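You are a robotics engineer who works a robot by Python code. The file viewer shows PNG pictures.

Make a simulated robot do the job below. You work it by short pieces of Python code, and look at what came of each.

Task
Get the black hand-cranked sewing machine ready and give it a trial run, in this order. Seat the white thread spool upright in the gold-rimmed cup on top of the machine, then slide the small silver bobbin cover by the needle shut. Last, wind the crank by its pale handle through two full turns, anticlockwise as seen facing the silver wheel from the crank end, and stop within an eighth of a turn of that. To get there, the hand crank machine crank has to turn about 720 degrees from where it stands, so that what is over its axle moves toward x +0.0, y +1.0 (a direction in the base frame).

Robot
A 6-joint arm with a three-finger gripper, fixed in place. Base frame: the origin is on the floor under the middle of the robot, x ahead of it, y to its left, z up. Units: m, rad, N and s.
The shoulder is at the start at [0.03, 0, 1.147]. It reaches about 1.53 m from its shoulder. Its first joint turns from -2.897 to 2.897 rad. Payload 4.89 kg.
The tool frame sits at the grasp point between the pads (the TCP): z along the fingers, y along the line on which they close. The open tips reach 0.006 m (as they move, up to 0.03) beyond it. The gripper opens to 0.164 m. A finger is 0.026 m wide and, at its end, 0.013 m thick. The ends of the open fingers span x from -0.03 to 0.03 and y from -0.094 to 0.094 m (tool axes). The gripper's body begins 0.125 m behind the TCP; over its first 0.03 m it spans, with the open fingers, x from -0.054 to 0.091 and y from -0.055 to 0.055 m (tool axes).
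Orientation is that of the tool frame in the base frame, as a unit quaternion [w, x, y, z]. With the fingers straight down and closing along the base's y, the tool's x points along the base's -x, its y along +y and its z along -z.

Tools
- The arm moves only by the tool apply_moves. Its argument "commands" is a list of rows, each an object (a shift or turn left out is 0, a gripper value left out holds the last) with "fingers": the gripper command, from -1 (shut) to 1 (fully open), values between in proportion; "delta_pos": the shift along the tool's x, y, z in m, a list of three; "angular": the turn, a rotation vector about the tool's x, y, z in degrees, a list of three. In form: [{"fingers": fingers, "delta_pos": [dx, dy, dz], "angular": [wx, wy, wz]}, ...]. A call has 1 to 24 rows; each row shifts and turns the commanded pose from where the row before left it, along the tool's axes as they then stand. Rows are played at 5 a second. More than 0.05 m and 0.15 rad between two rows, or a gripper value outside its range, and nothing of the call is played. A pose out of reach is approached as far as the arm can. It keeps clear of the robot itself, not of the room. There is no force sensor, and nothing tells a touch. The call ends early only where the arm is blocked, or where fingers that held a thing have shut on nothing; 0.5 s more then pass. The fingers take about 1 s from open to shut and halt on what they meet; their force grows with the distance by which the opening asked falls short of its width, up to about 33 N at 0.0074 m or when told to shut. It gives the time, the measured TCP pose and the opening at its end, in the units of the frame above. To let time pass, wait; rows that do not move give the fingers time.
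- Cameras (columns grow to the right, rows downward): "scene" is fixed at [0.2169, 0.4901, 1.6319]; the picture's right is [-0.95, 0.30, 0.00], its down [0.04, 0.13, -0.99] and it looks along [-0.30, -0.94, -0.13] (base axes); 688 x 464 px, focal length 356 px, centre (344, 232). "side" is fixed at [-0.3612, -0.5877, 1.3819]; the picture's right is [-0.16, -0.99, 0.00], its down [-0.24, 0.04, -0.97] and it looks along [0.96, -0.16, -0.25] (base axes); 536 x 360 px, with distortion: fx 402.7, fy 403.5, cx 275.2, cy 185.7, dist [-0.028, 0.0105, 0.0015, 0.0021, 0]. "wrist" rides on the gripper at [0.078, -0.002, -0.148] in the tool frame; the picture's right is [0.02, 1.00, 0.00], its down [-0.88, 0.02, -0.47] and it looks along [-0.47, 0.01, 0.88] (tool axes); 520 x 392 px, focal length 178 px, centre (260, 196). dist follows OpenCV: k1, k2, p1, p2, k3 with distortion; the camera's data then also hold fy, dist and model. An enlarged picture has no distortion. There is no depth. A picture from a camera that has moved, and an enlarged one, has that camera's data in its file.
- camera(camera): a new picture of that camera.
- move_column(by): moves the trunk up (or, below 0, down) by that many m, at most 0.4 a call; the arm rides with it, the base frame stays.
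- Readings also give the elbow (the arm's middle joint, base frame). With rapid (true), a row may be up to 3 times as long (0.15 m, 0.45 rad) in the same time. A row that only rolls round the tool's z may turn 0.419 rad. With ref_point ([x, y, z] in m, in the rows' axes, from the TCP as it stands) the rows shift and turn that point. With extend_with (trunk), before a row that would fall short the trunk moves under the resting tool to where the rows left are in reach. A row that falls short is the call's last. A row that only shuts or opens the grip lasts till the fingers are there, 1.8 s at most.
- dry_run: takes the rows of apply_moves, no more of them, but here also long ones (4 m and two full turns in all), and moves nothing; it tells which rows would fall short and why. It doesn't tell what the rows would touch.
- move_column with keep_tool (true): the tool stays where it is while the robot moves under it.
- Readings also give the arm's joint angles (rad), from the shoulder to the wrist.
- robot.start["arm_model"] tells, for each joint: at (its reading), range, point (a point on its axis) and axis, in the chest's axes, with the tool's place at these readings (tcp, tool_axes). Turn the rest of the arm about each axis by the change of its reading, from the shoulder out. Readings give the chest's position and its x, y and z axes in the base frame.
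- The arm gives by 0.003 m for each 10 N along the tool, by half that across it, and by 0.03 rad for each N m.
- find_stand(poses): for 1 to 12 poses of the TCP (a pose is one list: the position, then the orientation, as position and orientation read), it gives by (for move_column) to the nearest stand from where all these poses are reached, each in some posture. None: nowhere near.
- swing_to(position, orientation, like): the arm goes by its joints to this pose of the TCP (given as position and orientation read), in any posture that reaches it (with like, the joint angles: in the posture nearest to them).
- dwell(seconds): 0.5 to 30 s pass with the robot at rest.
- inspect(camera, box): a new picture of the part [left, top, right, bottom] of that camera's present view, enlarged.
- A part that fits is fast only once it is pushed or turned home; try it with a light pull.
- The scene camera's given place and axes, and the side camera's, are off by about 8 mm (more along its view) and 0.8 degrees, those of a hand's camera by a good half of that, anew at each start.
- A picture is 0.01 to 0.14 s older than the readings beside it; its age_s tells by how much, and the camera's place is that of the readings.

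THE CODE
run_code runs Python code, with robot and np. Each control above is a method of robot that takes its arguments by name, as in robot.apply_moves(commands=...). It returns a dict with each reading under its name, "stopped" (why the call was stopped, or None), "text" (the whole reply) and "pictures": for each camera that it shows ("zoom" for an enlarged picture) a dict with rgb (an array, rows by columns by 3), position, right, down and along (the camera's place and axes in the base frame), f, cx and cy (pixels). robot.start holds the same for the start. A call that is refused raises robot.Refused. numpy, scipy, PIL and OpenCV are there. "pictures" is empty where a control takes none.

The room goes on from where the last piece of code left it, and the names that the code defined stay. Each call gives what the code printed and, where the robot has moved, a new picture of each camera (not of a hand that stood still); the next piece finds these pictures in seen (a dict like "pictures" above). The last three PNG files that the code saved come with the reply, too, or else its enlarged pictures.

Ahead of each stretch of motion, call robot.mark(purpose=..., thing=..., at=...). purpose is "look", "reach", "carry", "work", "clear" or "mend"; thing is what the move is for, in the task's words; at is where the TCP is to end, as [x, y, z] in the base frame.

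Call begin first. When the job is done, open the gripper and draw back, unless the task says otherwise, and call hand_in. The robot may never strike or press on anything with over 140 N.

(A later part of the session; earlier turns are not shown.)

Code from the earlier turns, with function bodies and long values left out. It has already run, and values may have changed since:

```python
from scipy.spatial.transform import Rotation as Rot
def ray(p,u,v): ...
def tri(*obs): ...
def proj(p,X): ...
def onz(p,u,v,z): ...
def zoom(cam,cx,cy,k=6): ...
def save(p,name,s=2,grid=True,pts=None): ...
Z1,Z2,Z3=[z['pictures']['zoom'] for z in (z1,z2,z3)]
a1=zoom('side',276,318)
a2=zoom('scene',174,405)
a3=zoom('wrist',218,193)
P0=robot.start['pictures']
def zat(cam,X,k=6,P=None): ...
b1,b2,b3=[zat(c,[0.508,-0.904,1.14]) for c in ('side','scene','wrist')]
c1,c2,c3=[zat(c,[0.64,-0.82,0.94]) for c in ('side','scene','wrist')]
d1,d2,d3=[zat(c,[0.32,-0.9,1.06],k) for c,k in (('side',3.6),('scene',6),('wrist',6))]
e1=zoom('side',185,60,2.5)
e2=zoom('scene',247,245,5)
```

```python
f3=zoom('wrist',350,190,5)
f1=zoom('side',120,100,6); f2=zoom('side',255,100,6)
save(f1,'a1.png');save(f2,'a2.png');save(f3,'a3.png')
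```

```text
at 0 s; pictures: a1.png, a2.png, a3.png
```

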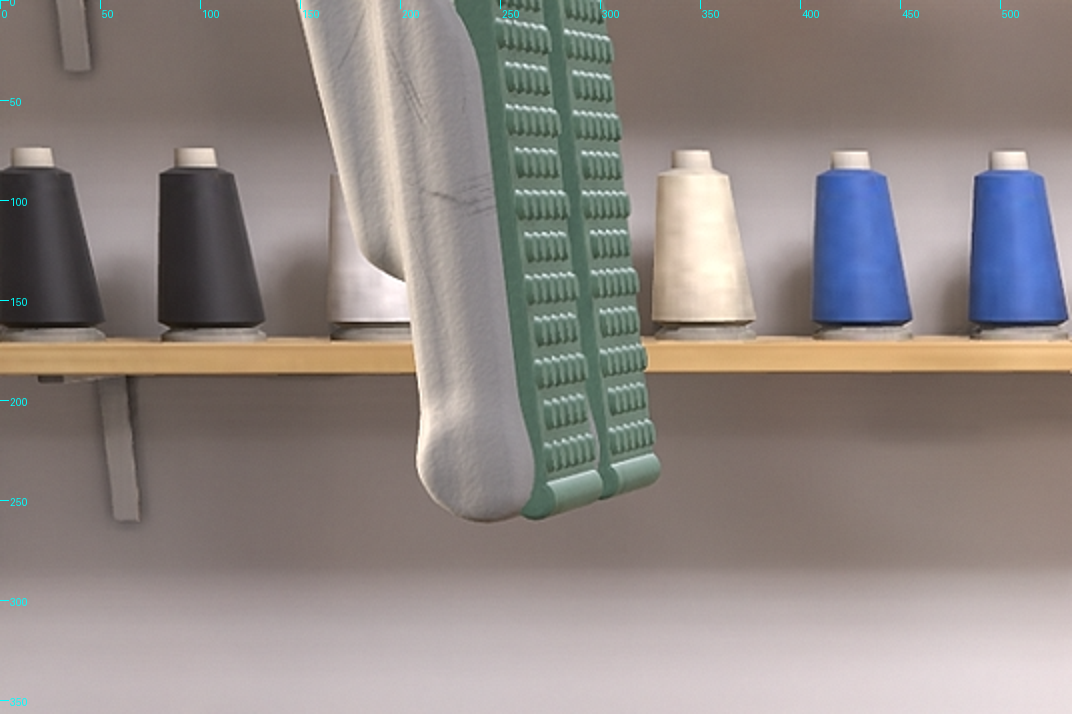

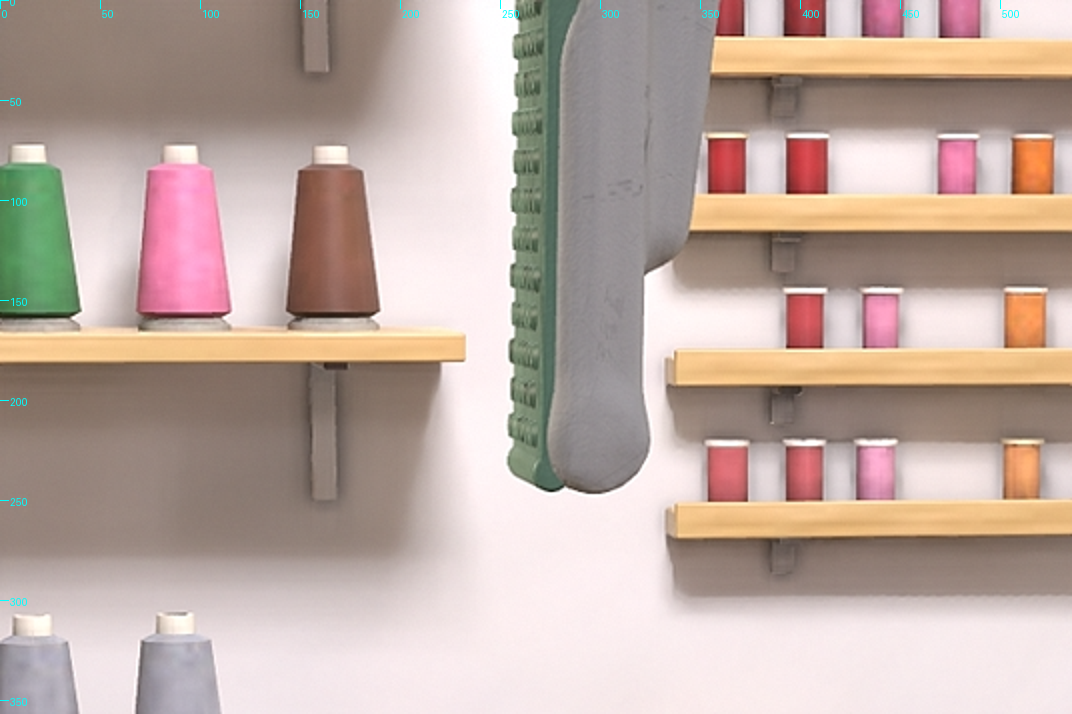

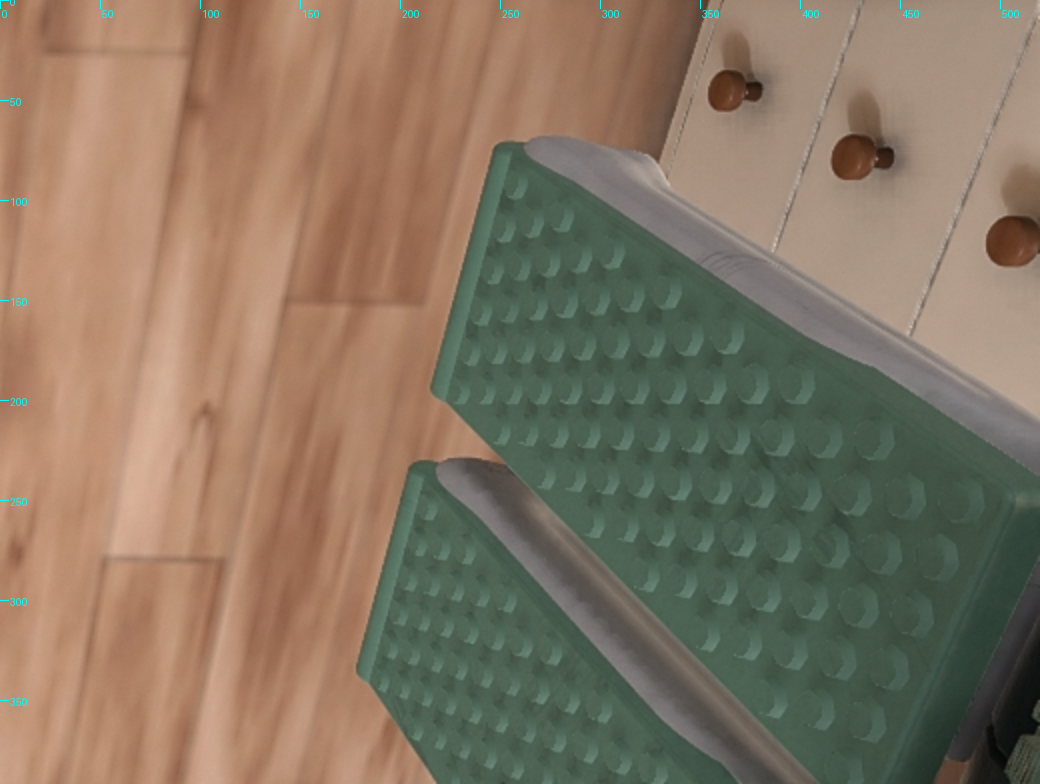

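```python
from scipy.optimize import least_squares
def Rq(q): return Rot.from_quat([q[1],q[2],q[3],q[0]]).as_matrix()
def qR(R): q=Rot.from_matrix(R).as_quat(); return [q[3],q[0],q[1],q[2]]
for p in (a1,b1,c1,d1,e1,f1,f2,Z1,P0['side']): p['cam']='side'
for p in (a2,b2,c2,d2,e2,Z2,P0['scene']): p['cam']='scene'
for p in (a3,b3,c3,d3,f3,Z3,P0['wrist']): p['cam']='wrist'
OBS={
'spool':[(a1,548,255),(a2,690,406),(a3,511.5,422.5)],
'cup':[(b1,528,356.5),(b2,675.5,398.5),(b3,496,417)],
'bobbin':[(c1,634,431),(c2,705,410.5),(c3,449,375)],
'pl--':[(c1,1039,456),(c2,918,231.5),(c3,180,301)],
'pl++':[(c1,678,363),(c2,606,384),(c3,410,442)],
'pl-+':[(c1,750,476),(c2,857,348),(c3,379,304)],
'cv+-':[(c1,541,404),(c2,628,445),(c3,506,409)],
'cv--':[(c1,567,450),(c2,735,430),(c3,495,351)],
'cv++':[(c1,331,418),(c2,571,545),(c3,646,411)],
'cv-+':[(c1,351,466),(c2,680,530),(c3,639,353)],
'bed++':[(c1,417,313),(c2,360,519),(c3,579,528)],
'bed-+':[(a2,1058,112),(a3,160,174)],
'bed--':[(d2,674,693),(d3,520,228)],
'hend':[(d1,601,625),(d2,853,532),(d3,575,120)],
'hub':[(d1,527,286),(d2,650,350),(d3,469,462)],
'mark':[(d1,513,165),(d2,601,260),(d3,397,581)],
}
p0=np.array(robot.start['position']);R0=Rq(robot.start['orientation'])
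T=lambda v:p0+R0@np.array(v)
KN=[(f1,537,502,T([.029,.0836,.004])),(f1,645,467,T([-.029,.0836,.004])),(f2,552,475,T([.0125,-.0836,.004])),(f2,523,462,T([-.0125,-.0836,.004])),
(f3,505,150,T([.029,.0836,.004])),(f3,366,670,T([-.029,.0836,.004])),(d3,922,288,T([.0125,-.0836,.004])),(d3,986,562,T([-.0125,-.0836,.004])),
(e2,585,846,T([-.03,.089,0])),(e2,819,833,T([.03,.089,0]))]
CAL={c:np.zeros(6) for c in ('side','scene','wrist')}
def cor(p,cal=None):
    c=(cal or CAL)[p['cam']]
    B=np.array([p['right'],p['down'],p['along']]).T
    B2=B@Rot.from_rotvec(c[3:]).as_matrix()
    q=dict(p);q['position']=np.array(p['position'])+B@c[:3];q['right'],q['down'],q['along']=B2.T
    return q
def BA(verbose=True):
    global CAL,PT
    names=list(OBS);cams=list(CAL)
    x0=np.concatenate([np.zeros(18)]+[tri(*[(p,u/2,v/2) for p,u,v in OBS[n]])[0] for n in names])
    def res(x,show=False):
        cal={c:x[6*i:6*i+6] for i,c in enumerate(cams)};r=[]
        for c in cams:
            k=.55 if c=='wrist' else 1
            r+=list(cal[c]/np.array([.005,.005,.008,.009,.009,.009])/k)
        for i,n in enumerate(names):
            X=x[18+3*i:21+3*i];ee=[]
            for p,u,v in OBS[n]:
                q=cor(p,cal);d=(X-q['position'])@q['along']
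                e=(proj(q,X)-[u/2,v/2])*d/p['f'];r+=list(e/.0007);ee.append(round(float(np.linalg.norm(e))*1000,1))
            if show:print(n,X.round(4),ee)
        ee=[]
        for p,u,v,X in KN:
            q=cor(p,cal);d=(X-q['position'])@q['along']
            e=(proj(q,X)-[u/2,v/2])*d/p['f'];r+=list(e/.0012);ee.append((e*1000).round(1).tolist())
        if show:print(ee)
        return np.array(r)
    s=least_squares(res,x0);res(s.x,verbose)
    CAL={c:s.x[6*i:6*i+6] for i,c in enumerate(cams)}
    PT={n:s.x[18+3*i:21+3*i] for i,n in enumerate(names)}
    if verbose:print({c:v.round(4) for c,v in CAL.items()})
BA()
```

```text
spool [ 0.4181 -0.7228  0.9103] [0.3, 0.3, 0.1]
cup [ 0.5036 -0.9041  1.1522] [0.2, 0.3, 0.2]
bobbin [ 0.6372 -0.8477  0.9321] [0.1, 0.3, 0.2]
pl-- [ 0.6027 -0.9337  0.9353] [0.2, 0.0, 0.2]
pl++ [ 0.6666 -0.8654  0.9355] [0.3, 0.1, 0.2]
pl-+ [ 0.6028 -0.8657  0.9349] [0.2, 0.1, 0.1]
cv+- [ 0.6507 -0.8287  0.9347] [0.2, 0.1, 0.1]
cv-- [ 0.6242 -0.8287  0.9344] [0.2, 0.1, 0.3]
cv++ [ 0.6501 -0.7787  0.9348] [0.2, 0.2, 0.3]
cv-+ [ 0.6241 -0.7785  0.9341] [0.0, 0.1, 0.1]
bed++ [ 0.7093 -0.8108  0.9344] [0.3, 0.2, 0.4]
bed-+ [ 0.3264 -0.8112  0.9334] [0.1, 0.1]
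bed-- [ 0.3265 -0.9823  0.9337] [0.1, 0.2]
hend [ 0.2642 -0.9     1.0187] [0.2, 0.2, 0.3]
hub [ 0.3218 -0.8998  1.0883] [0.4, 0.3, 0.2]
mark [ 0.3345 -0.8996  1.1193] [0.5, 0.2, 0.3]
[[-0.3, -0.2], [-0.5, 0.2], [-0.1, 0.1], [0.2, 0.2], [0.4, 0.4], [0.6, -0.2], [-0.6, 0.1], [-0.9, -0.3], [0.6, 0.9], [-1.0, -0.8]]
{'side': array([-0.0001, -0.0024, -0.004 ,  0.0065,  0.0043, -0.0031]), 'scene': array([-0.0002,  0.0016, -0.0038, -0.0065,  0.0085,  0.0007]), 'wrist': array([ 0.0002, -0.    , -0.008 ,  0.0018,  0.0035, -0.0023])}
at 0 s; pictures: none, as the robot has not moved
```

```python
def wid(p,X,px): q=cor(p);return px/2*((X-q['position'])@q['along'])/p['f']
def onplane(p,u,v,ax,val):
    o,d=ray(cor(p),u/2,v/2);return (o+d*(val-o[ax])/d[ax]).round(4)
print('spool flange',wid(a1,PT['spool'],160),'thread',wid(a1,PT['spool'],138))
print('spool bottom front',onplane(a1,548,514,0,PT['spool'][0]-.0145))
print('cup outer',wid(b1,PT['cup'],213)/1.015,'inner',wid(b1,PT['cup'],178)/1.015)
print('cup base',onplane(b1,526,452,0,PT['cup'][0]-.0195), onplane(b1,528,382,0,PT['cup'][0]-.0195))
print('handle end',wid(d1,PT['hend'],79)/1.04,'root',wid(d1,PT['hend']+[.058,0,0],62)/1.04, onplane(d2,657,560,1,-.9))
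print('wheel',onplane(d1,505,68,0,.3345),onplane(d1,697,250,0,.3345))
print('tab',onplane(c1,308,468,0,.623),onplane(c1,308,510,0,.623),onplane(c1,346,510,0,.623))
print('lever tip',tri((cor(c1),712/2,98/2),(cor(c2),808/2,80/2),(cor(c3),310/2,503/2)))
# white machine
print('white machine',onplane(P0['scene'],267*2,306*2,1,-.88),onplane(P0['wrist'],135,172,2,1.13))
print('bowl',tri((cor(d2),920/2,613/2),(cor(P0['wrist']),110.5,147.5)))
print(robot.find_stand(poses=[[.418,-.723,.92,0,0,1,0],[.504,-.904,1.22,0,0,1,0],[.29,-.9,1.03,0,0,1,0],[.29,-.97,1.1,0,0,1,0]]))
```

```text
spool flange 0.029653647030091615 thread 0.025576270563454018
spool bottom front [ 0.4036 -0.7204  0.8655]
cup outer 0.04106792105200133 inner 0.03431967111387905
cup base [ 0.4841 -0.8973  1.1387] [ 0.4841 -0.8971  1.1526]
handle end 0.019579637404163623 root 0.01651944759987802 [ 0.3232 -0.9     1.018 ]
wheel [ 0.3345 -0.8951  1.1469] [ 0.3345 -0.9552  1.0908]
tab [ 0.623  -0.7683  0.9349] [ 0.623  -0.7684  0.9247] [ 0.623  -0.7771  0.924 ]
lever tip (array([ 0.6054, -0.8549,  1.0246]), [0.0002, 0.0003, 0.0004])
white machine [ 0.0894 -0.88    1.1444] [ 0.0805 -0.919   1.13  ]
bowl (array([ 0.2465, -1.0595,  0.9142]), [0.0016, 0.0016])
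{'stopped': None, 'text': 'by: 0.1', 'by': 0.1, 'pictures': {}}
at 0 s; pictures: scene, wrist, side
```

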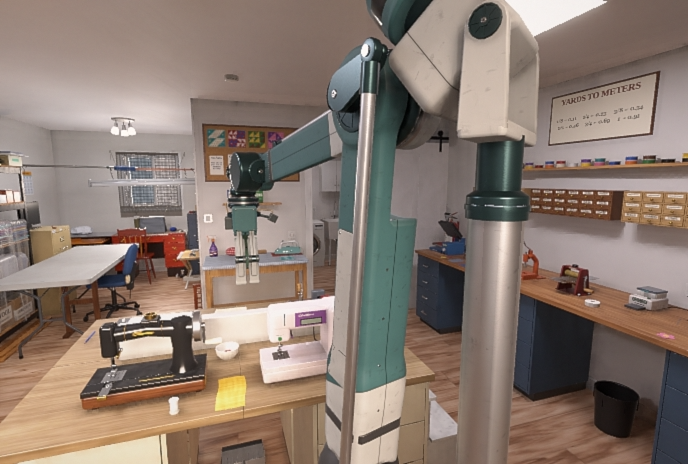

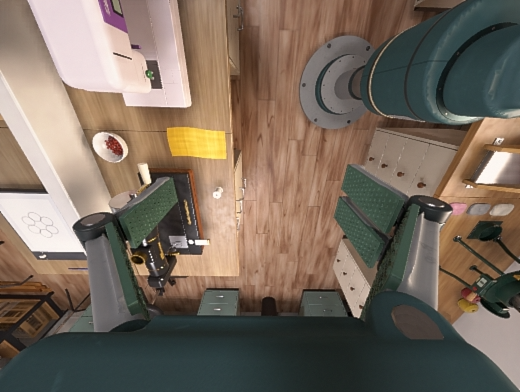

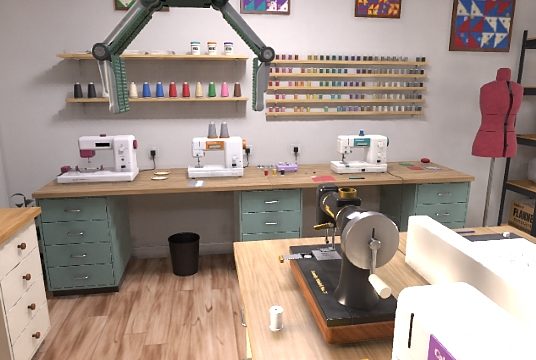

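```python
RD=Rq([0,0,1,0])
def fing(w): return float(np.clip(2*w/0.164-1,-1,1))
def rows_from(p,R,poses):
    rows=[]
    for (p2,R2,g) in poses:
        r={'delta_pos':[float(a) for a in R.T@(np.array(p2)-p)],'angular':[float(a) for a in np.degrees(Rot.from_matrix(R.T@R2).as_rotvec())]}
        if g is not None:r['fingers']=float(g)
        rows.append(r);p,R=np.array(p2,float),R2
    return rows
RL=Rot.from_euler('x',-25,degrees=True).as_matrix()@RD
print(RL[:,2])
for nm,ps in {'spool':[([.418,-.723,.915],RD,None)],'cup':[([.504,-.904,1.23],RD,None),([.504,-.904,1.18],RD,None)],
 'cover':[([.637,-.72,.96],RL,None),([.637,-.79,.95],RL,None)],
 'crank':[([.29,-.9,1.018],RD,None),([.29,-.97,1.088],RD,None),([.29,-.9,1.19],RD,None),([.29,-.83,1.088],RD,None)]}.items():
    print(nm,robot.dry_run(commands=rows_from(p0,R0,ps))['text'])
    print(robot.find_stand(poses=[list(p)+[float(a) for a in qR(R)] for p,R,g in ps])['text'])
```

```text
[ 0.         -0.42261826 -0.90630779]
spool every row is in reach
by: 0.0
cup every row is in reach
by: 0.1
cover every row is in reach
by: 0.0
crank every row is in reach
by: 0.1
at 0 s; pictures: scene, wrist, side
```

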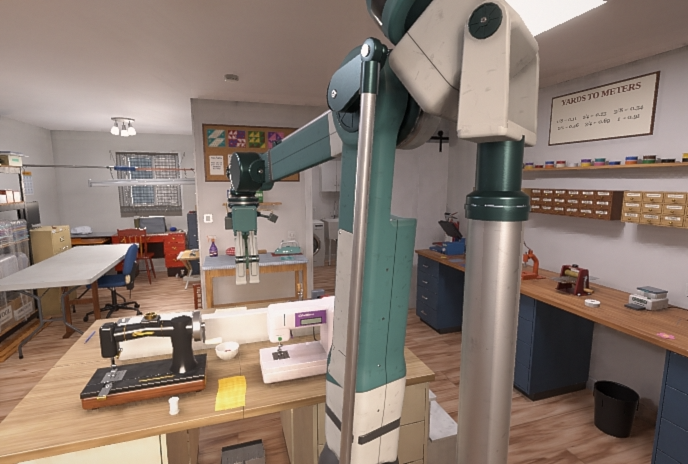

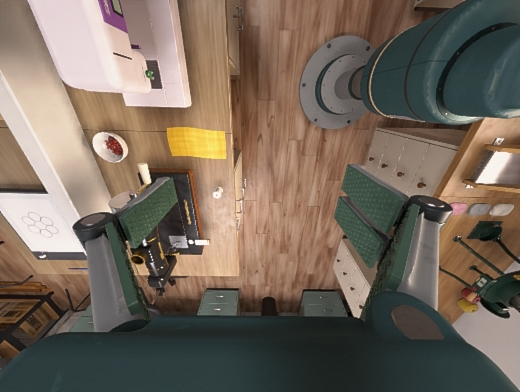

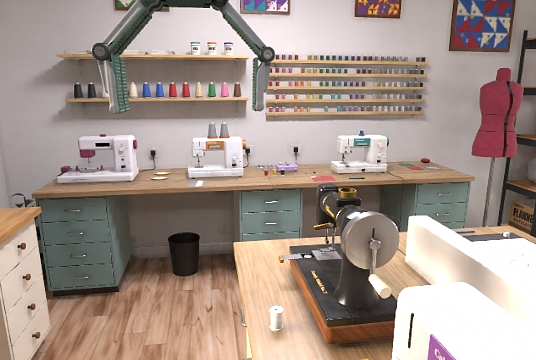

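```python
for ps in ([([.51,-.92,1.25],RD,None)],[([.53,-.95,1.27],RD,None)],[([.29,-1.0,1.16],RD,None)]):
    print(robot.dry_run(commands=rows_from(p0,R0,ps))['text'])
from scipy.interpolate import CubicSpline
from scipy.spatial.transform import Slerp
ST={'p':p0.copy(),'R':R0.copy(),'g':1.0}
def bez(ctrl,n=400):
    c=np.array(ctrl,float);t=np.linspace(0,1,n)[:,None]
    pts=[np.tile(a,(n,1)) for a in c]
    while len(pts)>1: pts=[(1-t)*a+t*b for a,b in zip(pts[:-1],pts[1:])]
    return pts[0]
def path(ctrl,R2=None,g2=None,step=.04,n=None,ease=True):
    P=bez([ST['p']]+list(ctrl));s=np.r_[0,np.cumsum(np.linalg.norm(np.diff(P,axis=0),axis=1))]
    R2=ST['R'] if R2 is None else R2;g2=ST['g'] if g2 is None else g2
    ang=Rot.from_matrix(ST['R'].T@R2).magnitude()
    n=n or max(1,int(np.ceil(max(s[-1]/step,ang/.13)*(1.3 if ease else 1))))
    sl=Slerp([0,1],Rot.from_matrix([ST['R'],R2]));out=[]
    for i in range(1,n+1):
        t=i/n;u=(.5*t+.5*(3*t*t-2*t**3)) if ease else t
        out.append((np.array([np.interp(u*s[-1],s,P[:,k]) for k in range(3)]),sl(min(u,1)).as_matrix(),ST['g']+(g2-ST['g'])*min(1,t*1.3)))
    return out
def play(poses,**kw):
    global last
    last=robot.apply_moves(commands=rows_from(ST['p'],ST['R'],poses),**kw)
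    ST['p'],ST['R']=np.array(poses[-1][0],float),poses[-1][1]
    gs=[g for _,_,g in poses if g is not None]
    if gs:ST['g']=gs[-1]
    print(last['text']);print('err mm',((np.array(last['position'])-ST['p'])*1000).round(1),'rot deg',np.degrees(Rot.from_matrix(Rq(last['orientation'])@ST['R'].T).as_rotvec()).round(2),'stopped',last['stopped'])
    return last
S=PT['spool'].copy()
tgt=[S[0],S[1],.975]
robot.mark(purpose='reach',thing='white thread spool',at=[float(S[0]),float(S[1]),.917])
ps=path([[S[0]-.02,S[1]+.01,1.2],tgt],g2=fing(.065),step=.047);print(len(ps))
play(ps);
```

```text
every row is in reach
every row is in reach
every row is in reach
14
time: 3.3
position: [0.4197, -0.7211, 0.9761]
orientation: [0.0, 0.0, 1.0, 0.0]
grip_width: 0.0646
joint angles: [1.075, 0.571, 0.0, 2.323, 0.0, 1.571, -1.075]
elbow: [0.1818, -0.2803, 1.6453]
joints allow a turn about the tool's z of: [4.014, -1.92]
trunk travel left (down, up): [-0.194, 0.196]
chest position: [-0.0001, -0.0005, 1.1474]
chest axes: [[1.0, 0.0, 0.0001], [0.0, 1.0, -0.0001], [-0.0001, 0.0001, 1.0]]
err mm [1.6 1.7 1.1] rot deg [0. 0. 0.] stopped None
at 3 s; pictures: scene, wrist, side
```

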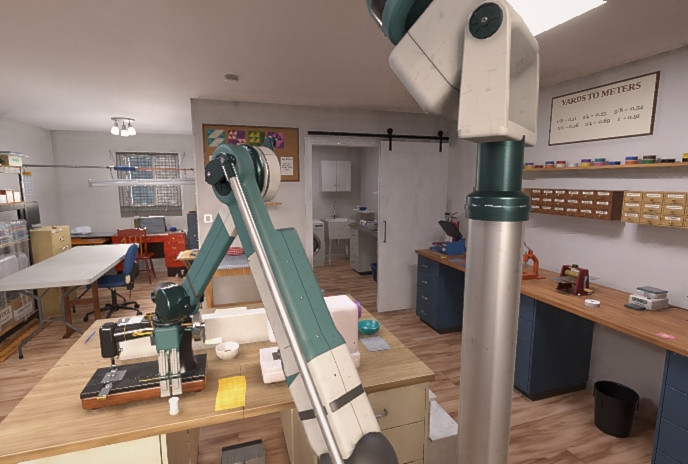

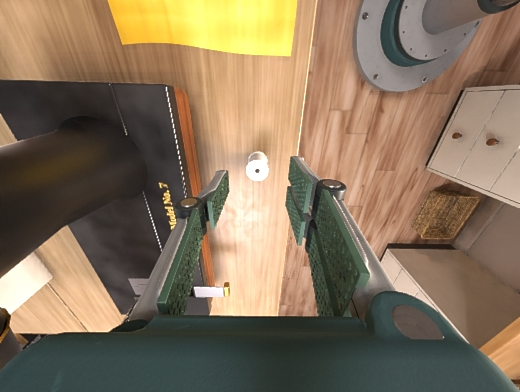

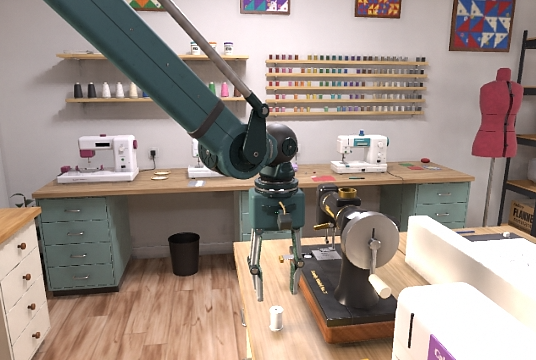

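```python
def zz(cam,X,k=6):
    p=dict(robot.camera(camera=cam)['pictures'][cam]);p['cam']=cam
    u,v=proj(cor(p),X);z=zoom(cam,u,v,k);z['cam']=cam;return z
pm=np.array(last['position'])
g1,g2,g3=zz('side',S+[0,0,.02]),zz('scene',S+[0,0,.03]),zz('wrist',S,4)
tips=[pm+RD@np.array(v) for v in ([.029,.034,.026],[-.029,.034,.026],[.0125,-.034,.026],[-.0125,-.034,.026])]
for p,n in ((g1,'a1'),(g2,'a2'),(g3,'a3')): save(cor(p),n+'.png',pts=tips+[S])
```

```text
at 3 s; pictures: a1.png, a2.png, a3.png
```

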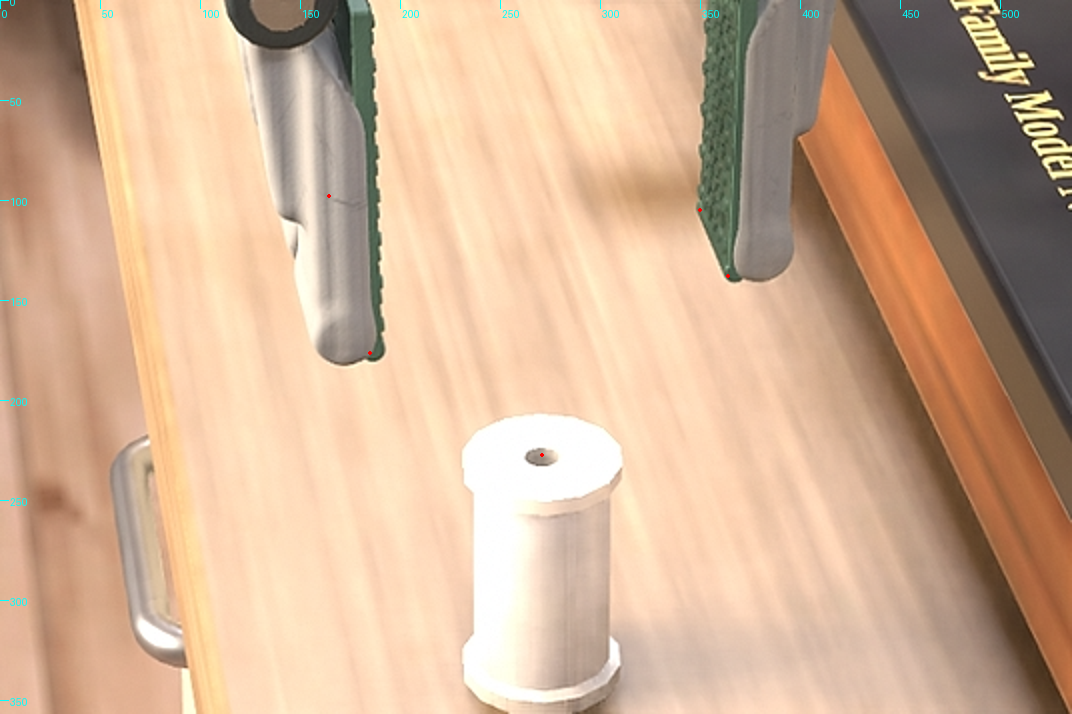

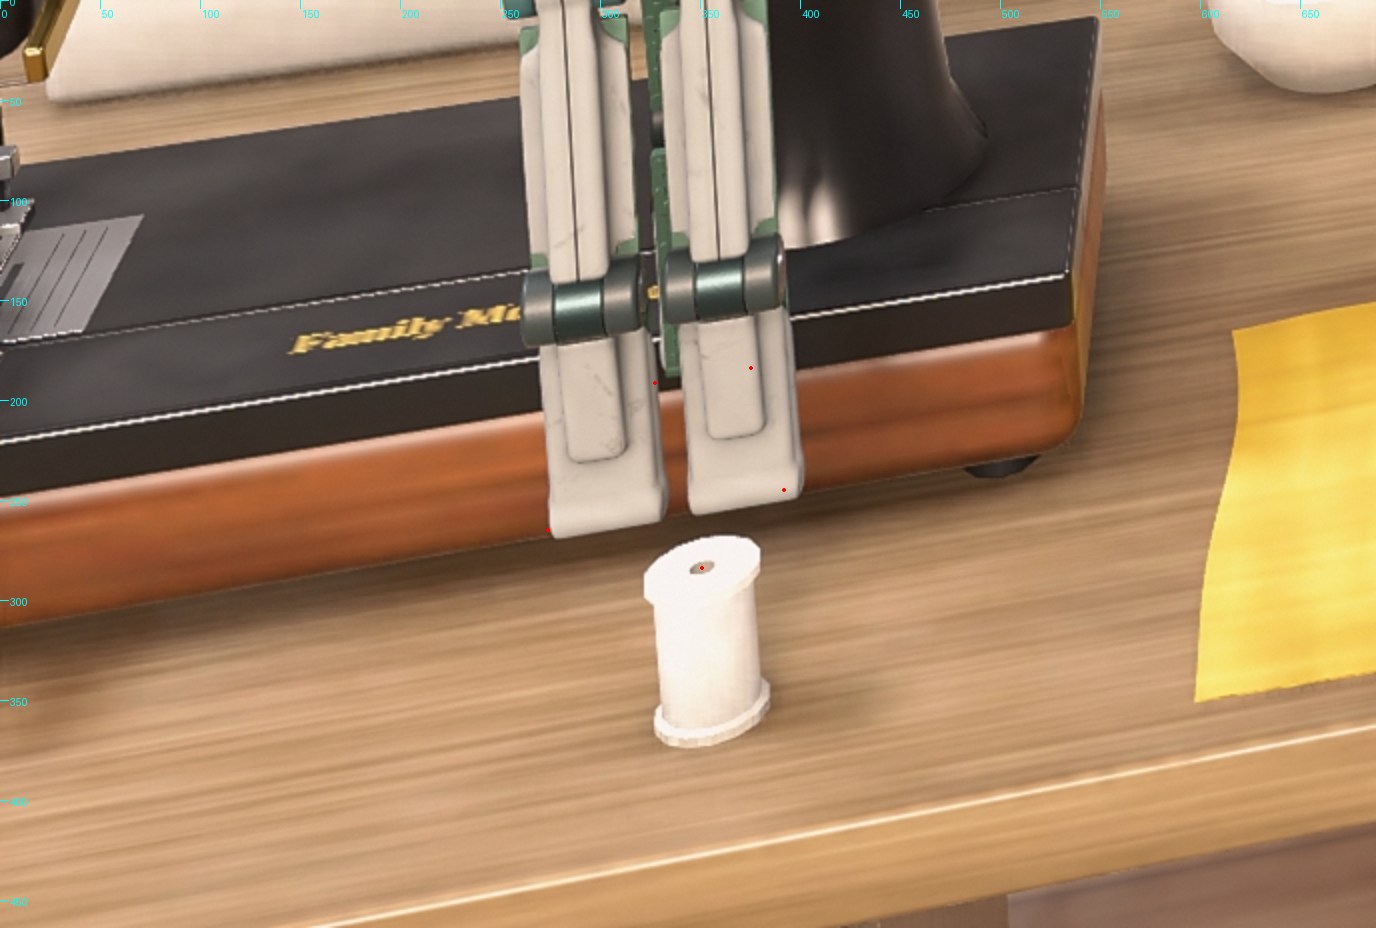

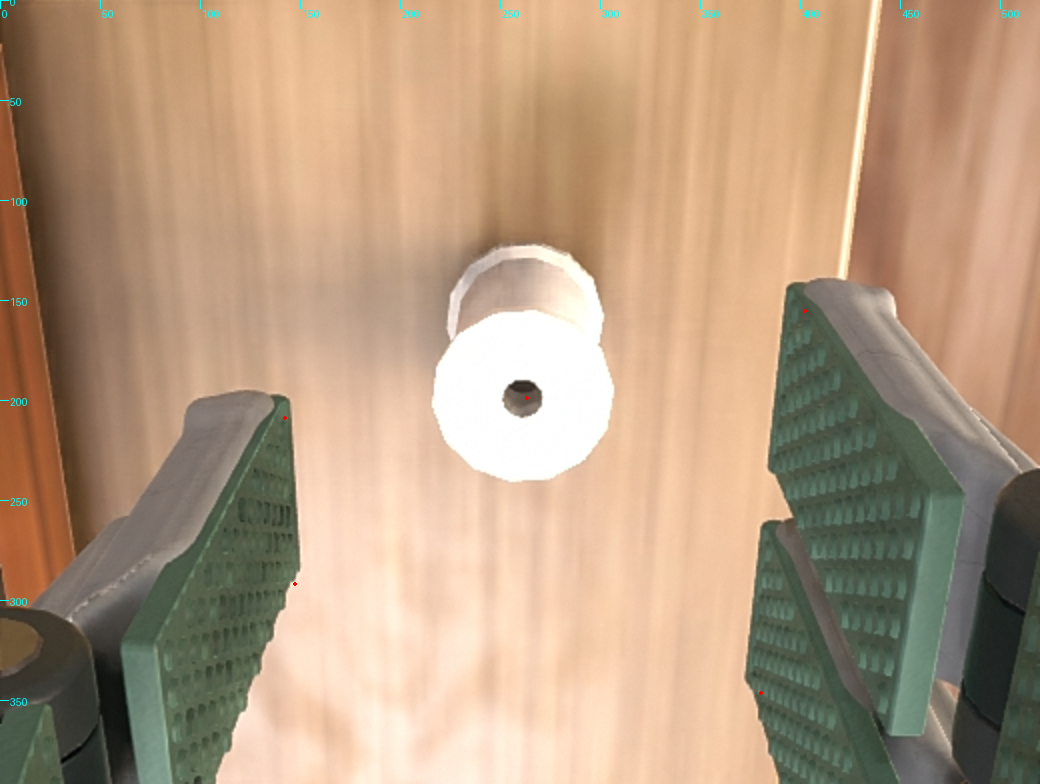

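```python
print(g3['position'],pm,g3['position']-pm, P0['wrist']['position']-p0, a3['position'],f3['position'])
print(g3['along'],g3['right'],P0['wrist']['along'],P0['wrist']['right'])
r=robot.camera(camera='wrist');print(r['text'],r['pictures']['wrist']['position'],seen['wrist']['position'])
print(tri((cor(g1),375/2,353/2),(cor(g3),795/2,289/2)),tri((cor(g1),733/2,275/2),(cor(g3),281/2,401/2)))
print(tri((cor(g1),541/2,457/2),(cor(g2),702/2,567/2),(cor(g3),522.5/2,398/2)))
```

```text
[ 0.3414 -0.7227  1.1231] [ 0.4197 -0.7211  0.9761] [-0.0783 -0.0016  0.147 ] [-0.0761 -0.0003  0.1475] [ 0.0998 -0.5666  1.5073] [ 0.0998 -0.5666  1.5073]
[ 0.4732  0.0107 -0.8809] [-2.320e-02  9.998e-01 -3.000e-04] [ 0.4727  0.0095 -0.8811] [-1.980e-02  9.998e-01  2.000e-04]
taken [ 0.3414 -0.7227  1.1231] [ 0.3414 -0.7227  1.1231]
(array([ 0.3877, -0.6883,  0.9514]), [0.0007, 0.0007]) (array([ 0.404 , -0.7552,  0.952 ]), [0.0001, 0.0001])
(array([ 0.4181, -0.7231,  0.9102]), [0.0005, 0.0002, 0.0004])
at 3 s; pictures: none, as the robot has not moved
```

```python
G=np.array([S[0]+.0014,S[1]-.001,.9165])
ps=path([G],n=3)
ps.append((G,RD,fing(.018)))
play(ps);
g1,g2,g3=zz('side',S+[0,0,-.01]),zz('scene',S+[0,0,-.01]),zz('wrist',S,4)
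for p,n in ((g1,'a1'),(g2,'a2'),(g3,'a3')): save(cor(p),n+'.png',pts=[S])
```

```text
time: 5.4
position: [0.4206, -0.7217, 0.9153]
orientation: [0.0, 0.0, 1.0, 0.0]
grip_width: 0.029
joint angles: [1.075, 0.644, 0.0, 2.412, 0.0, 1.571, -1.075]
elbow: [0.1979, -0.3161, 1.6199]
joints allow a turn about the tool's z of: [4.014, -1.92]
trunk travel left (down, up): [-0.194, 0.196]
chest position: [0.0, -0.0006, 1.1473]
chest axes: [[1.0, 0.0, 0.0], [0.0, 1.0, 0.0], [0.0, 0.0, 1.0]]
err mm [ 1.1  2.1 -1.2] rot deg [0. 0. 0.] stopped None
at 5 s; pictures: scene, wrist, side, a1.png, a2.png, a3.png
```

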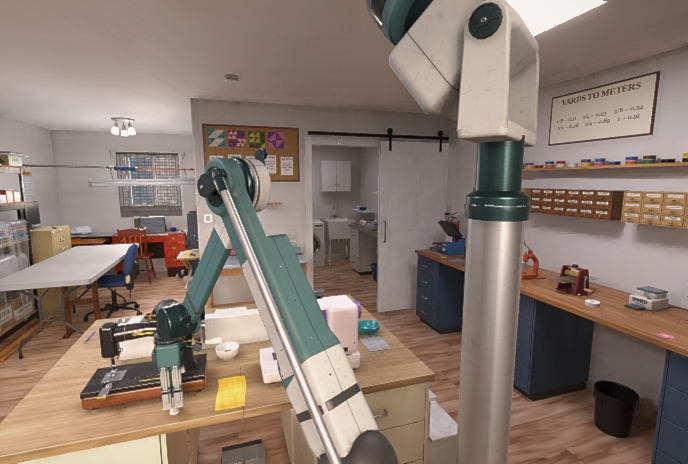

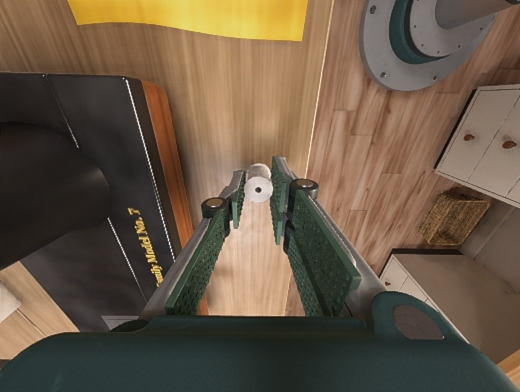

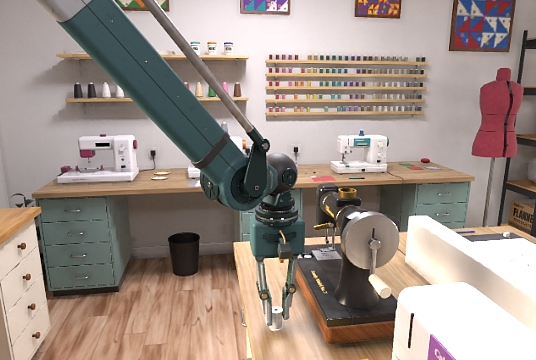

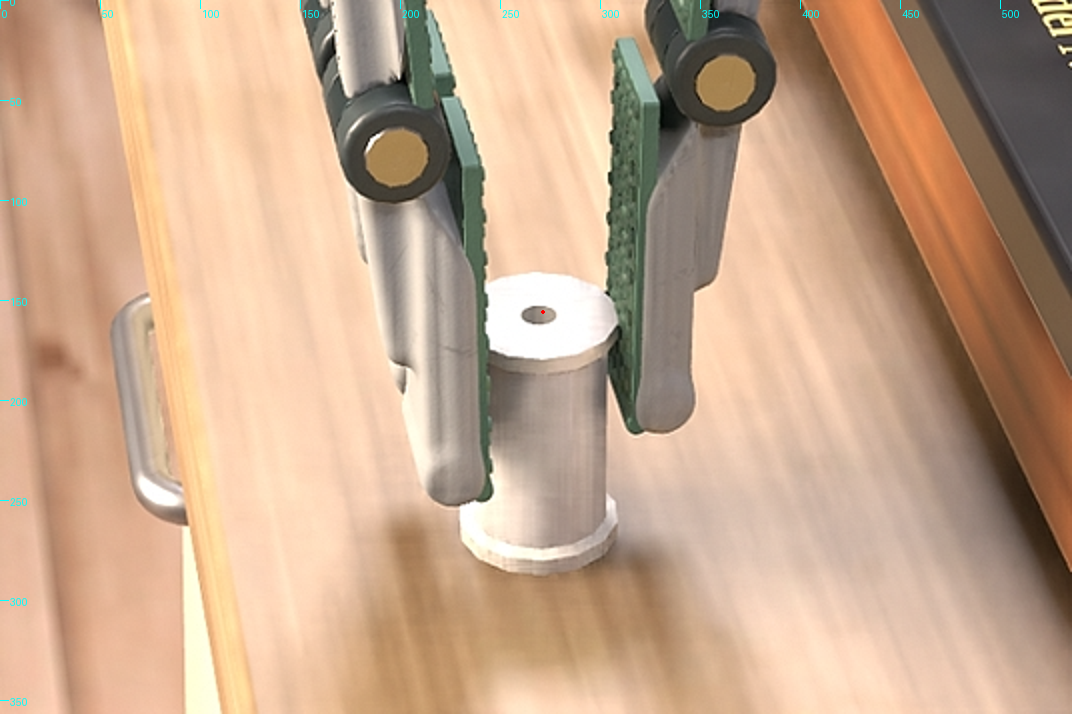

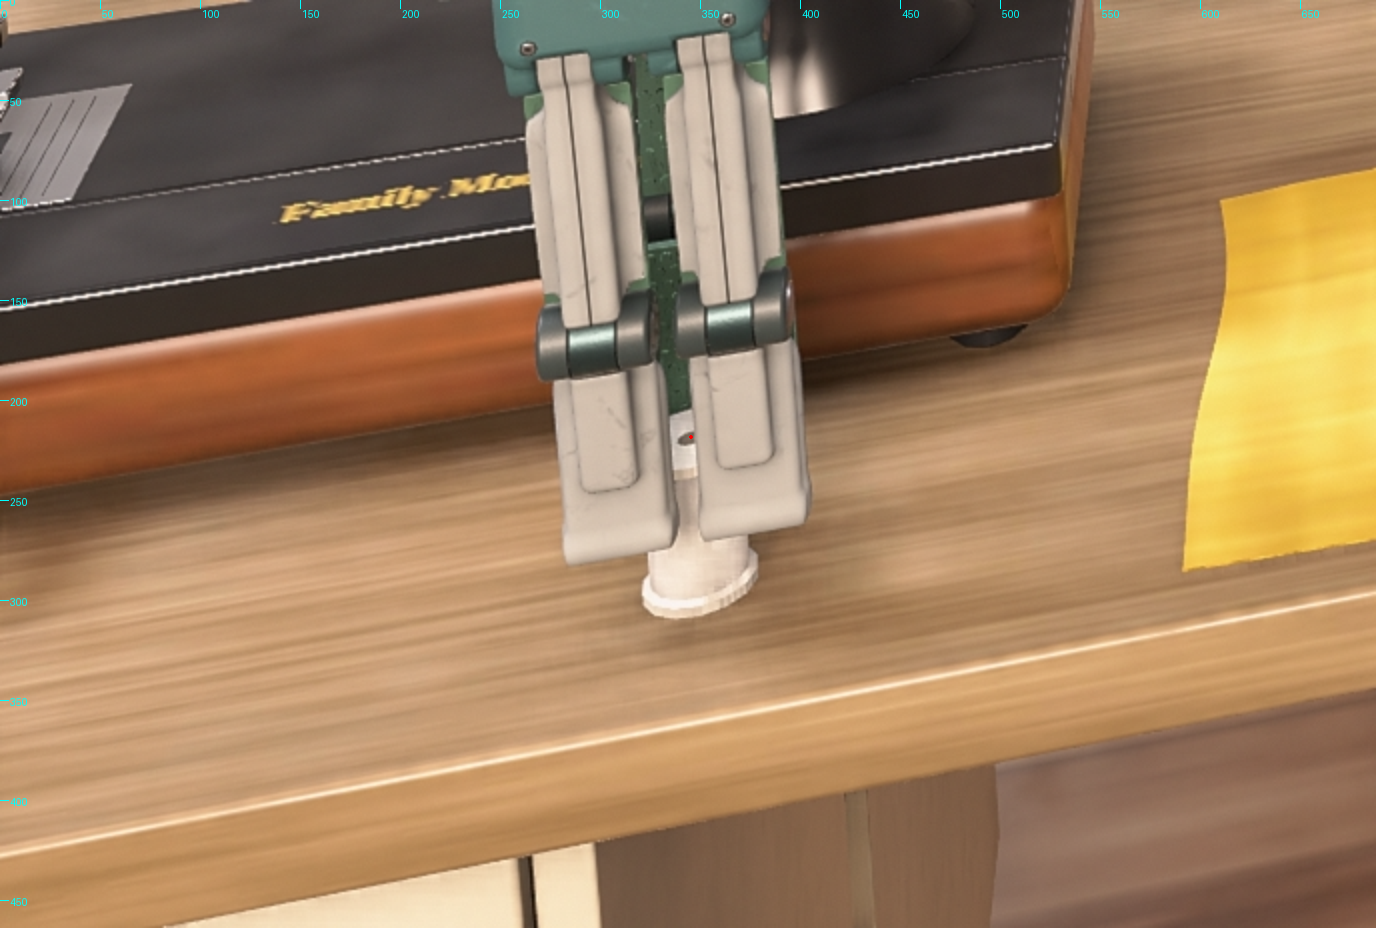

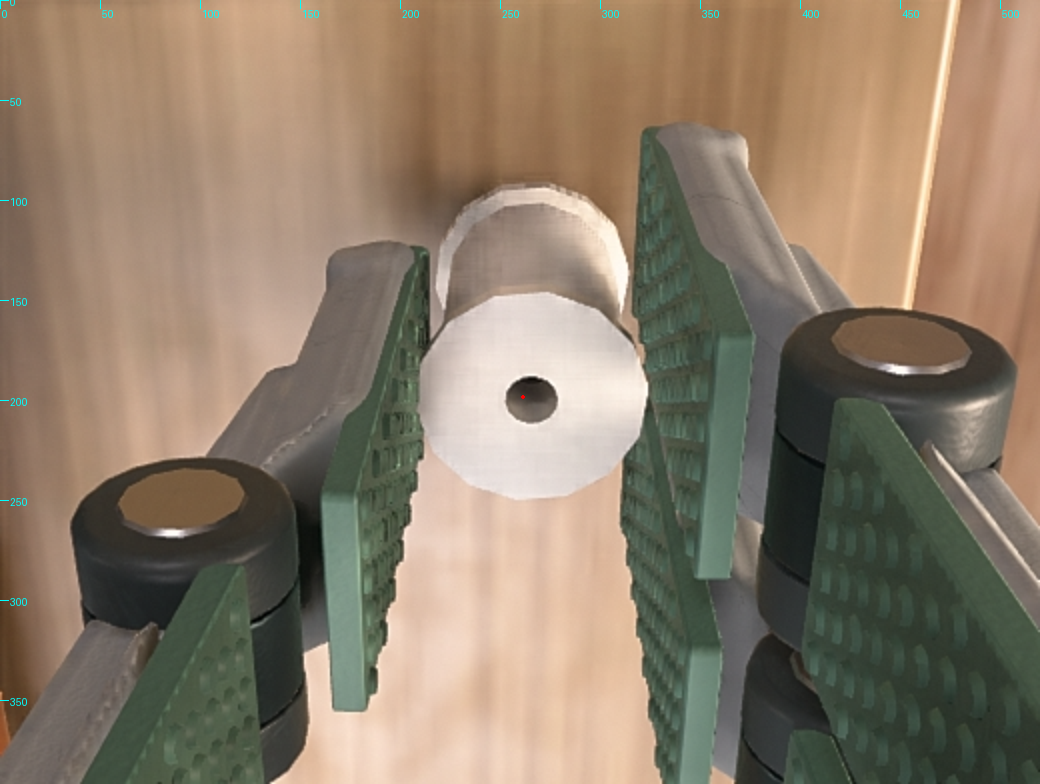

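```python
C=PT['cup'].copy()
A=np.array([C[0]+.0012,C[1]-.0017,1.213])
ps=path([[G[0],G[1],1.17],[.45,-.78,1.27],[A[0],A[1],1.275],A],step=.04)
for p,_,_ in ps:print(p.round(3))
print(robot.dry_run(commands=rows_from(ST['p'],ST['R'],ps))['text'])
robot.mark(purpose='carry',thing='white thread spool',at=[float(A[0]),float(A[1]),1.19])
play(ps);
h1,h2,h3=zz('side',C+[0,0,.015]),zz('scene',C+[0,0,.015]),zz('wrist',C+[0,0,.02],5)
for p,n in ((h1,'a1'),(h2,'a2'),(h3,'a3')): save(cor(p),n+'.png',pts=[C])
```

```text
[ 0.42  -0.724  0.934]
[ 0.42  -0.724  0.956]
[ 0.42  -0.725  0.982]
[ 0.421 -0.727  1.011]
[ 0.423 -0.731  1.043]
[ 0.426 -0.736  1.077]
[ 0.43  -0.744  1.111]
[ 0.435 -0.754  1.145]
[ 0.442 -0.769  1.178]
[ 0.451 -0.788  1.206]
[ 0.462 -0.811  1.229]
[ 0.474 -0.837  1.243]
[ 0.486 -0.864  1.248]
[ 0.496 -0.887  1.243]
[ 0.503 -0.902  1.229]
[ 0.505 -0.906  1.213]
every row is in reach
time: 9.1
position: [0.5053, -0.9033, 1.2124]
orientation: [0.0, 0.0, 1.0, -0.001]
grip_width: 0.029
joint angles: [1.086, 0.7, 0.0, 1.738, 0.0, 1.569, -1.086]
elbow: [0.2094, -0.3392, 1.6018]
joints allow a turn about the tool's z of: [4.014, -1.92]
trunk travel left (down, up): [-0.194, 0.196]
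chest position: [0.0, -0.0006, 1.1473]
chest axes: [[1.0, 0.0, 0.0], [0.0, 1.0, -0.0001], [0.0, 0.0001, 1.0]]
err mm [ 0.5  2.5 -0.6] rot deg [-0.11  0.    0.  ] stopped None
at 9 s; pictures: scene, wrist, side, a1.png, a2.png, a3.png
```

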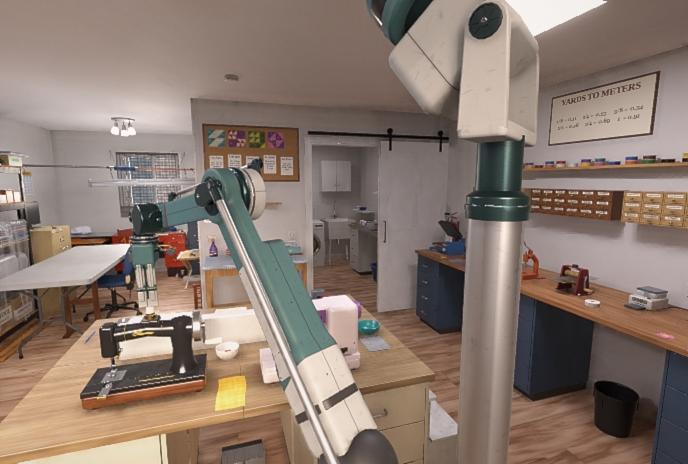

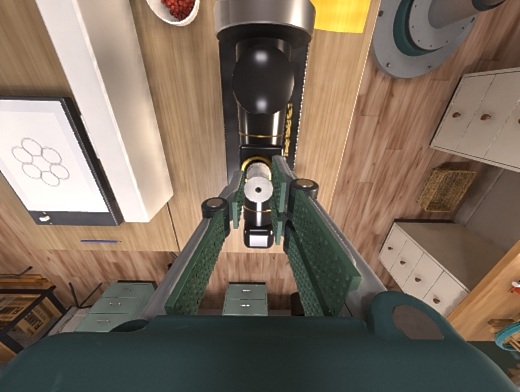

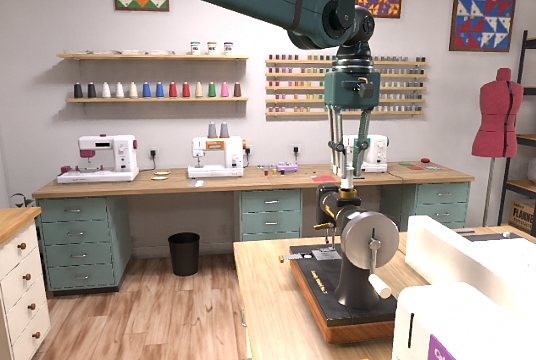

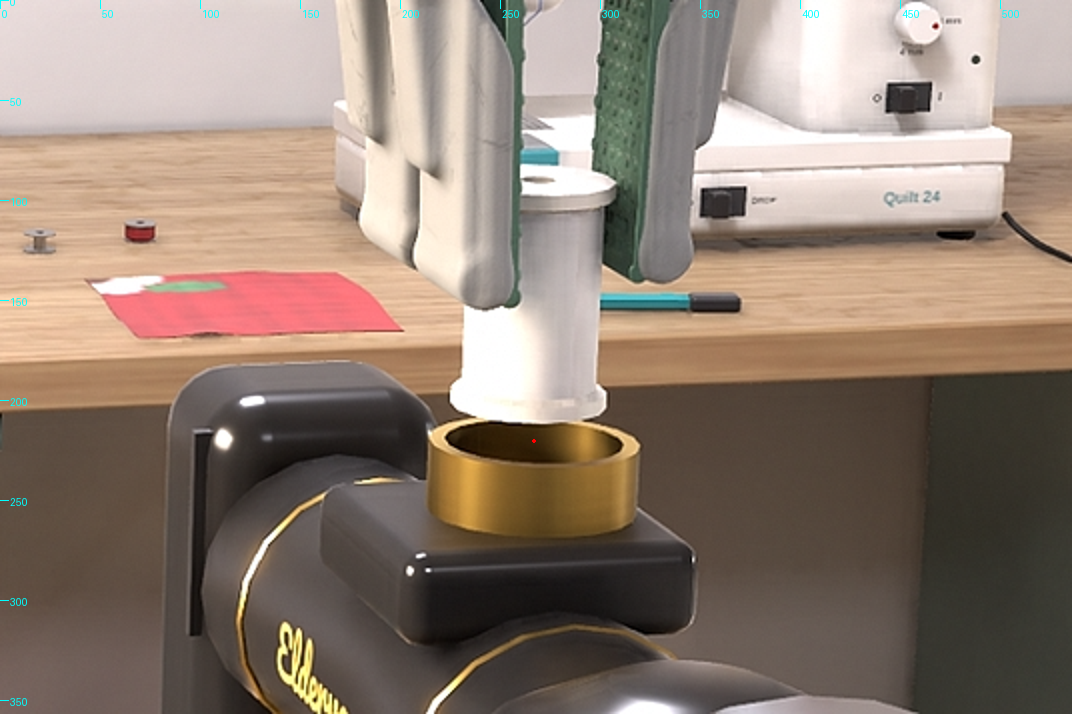

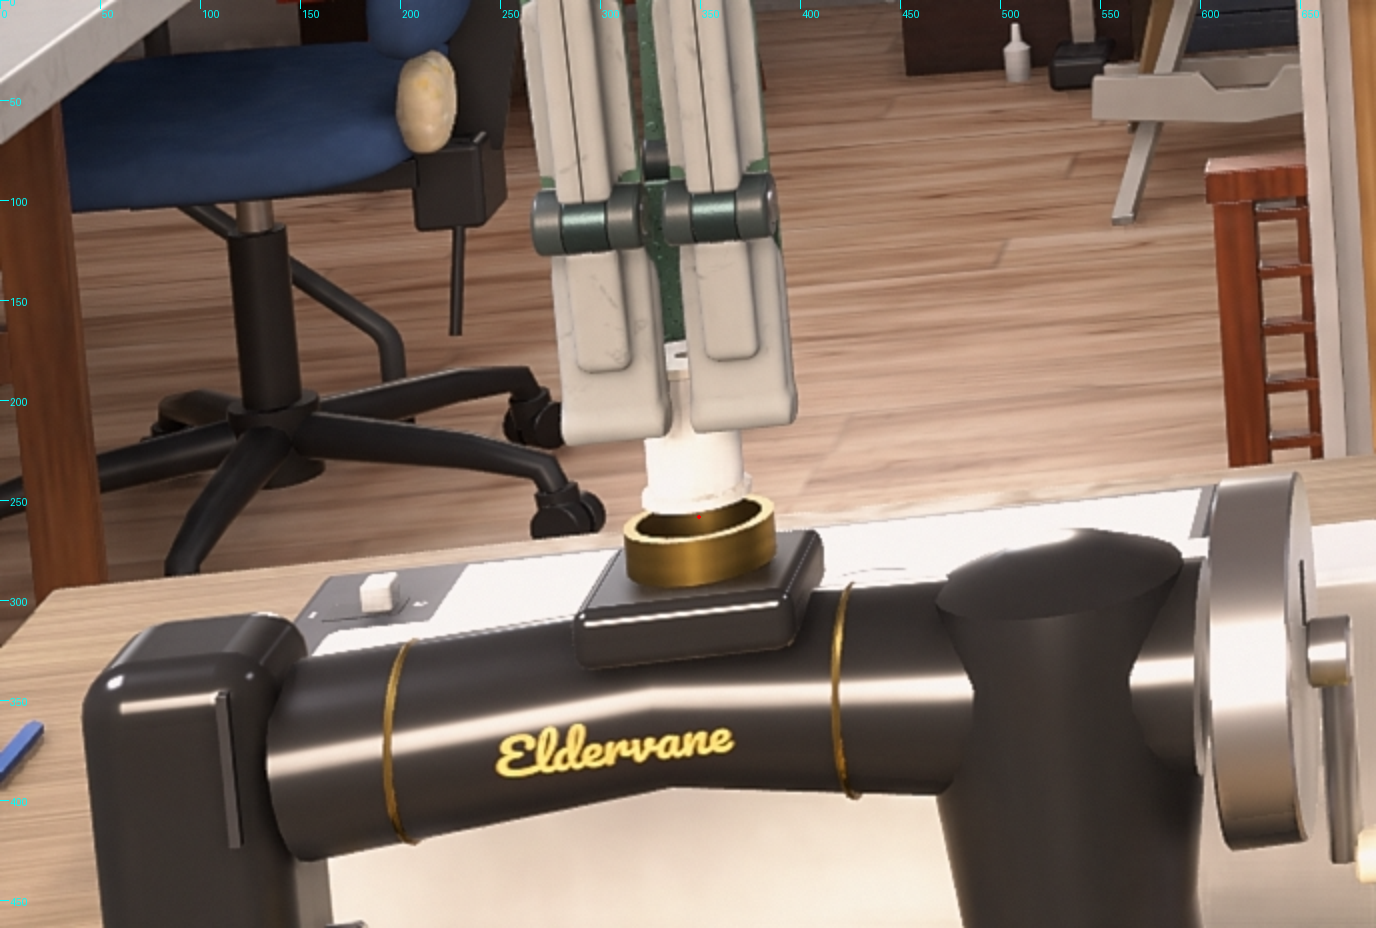

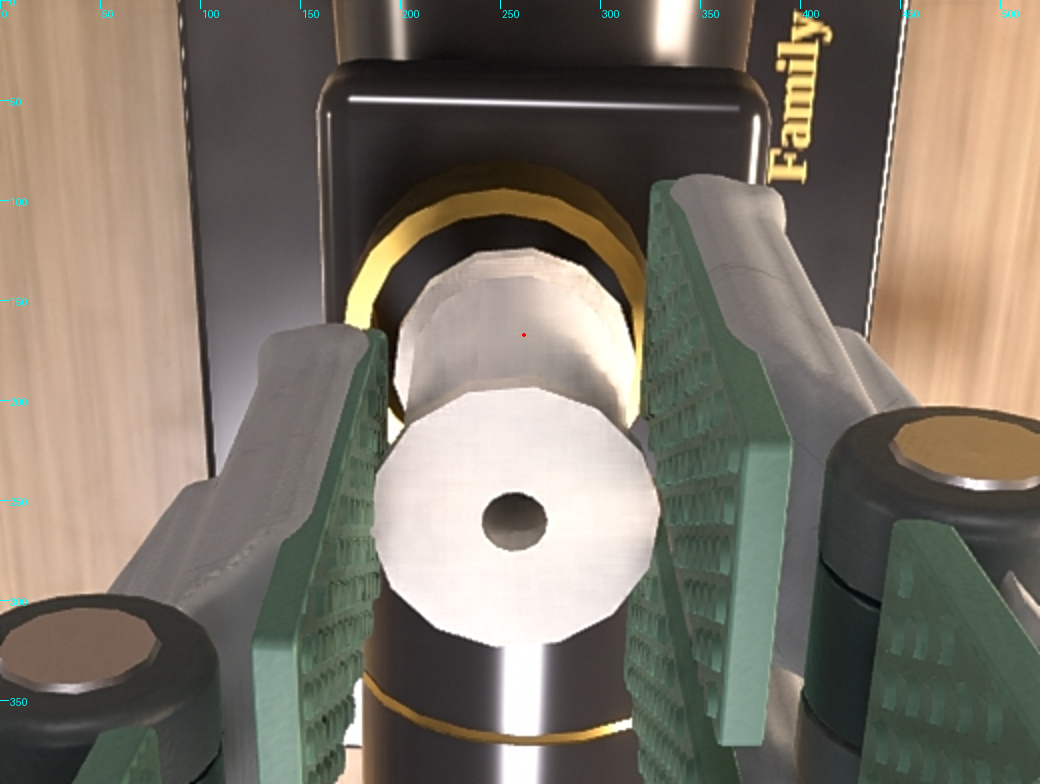

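```python
B=A+[0,-.0016,0]
play([(B+[0,0,-.003],RD,None),(B+[0,0,-.010],RD,None),(B+[0,0,-.017],RD,None),(B+[0,0,-.022],RD,None)]);
h1,h2,h3=zz('side',C+[0,0,.015]),zz('scene',C+[0,0,.015]),zz('wrist',C+[0,0,.02],5)
for p,n in ((h1,'a1'),(h2,'a2'),(h3,'a3')): save(cor(p),n+'.png',pts=[C,C+[0,0,.031]])
```

```text
time: 10.2
position: [0.5052, -0.9055, 1.1917]
orientation: [0.0, 0.0, 1.0, 0.0]
grip_width: 0.029
joint angles: [1.087, 0.71, 0.0, 1.772, 0.0, 1.571, -1.087]
elbow: [0.2085, -0.3423, 1.5971]
joints allow a turn about the tool's z of: [4.014, -1.92]
trunk travel left (down, up): [-0.194, 0.196]
chest position: [0.0, -0.0006, 1.1473]
chest axes: [[1.0, 0.0, 0.0], [0.0, 1.0, 0.0], [0.0, 0.0, 1.0]]
err mm [0.4 1.9 0.7] rot deg [0. 0. 0.] stopped None
at 10 s; pictures: scene, wrist, side, a1.png, a2.png, a3.png
```

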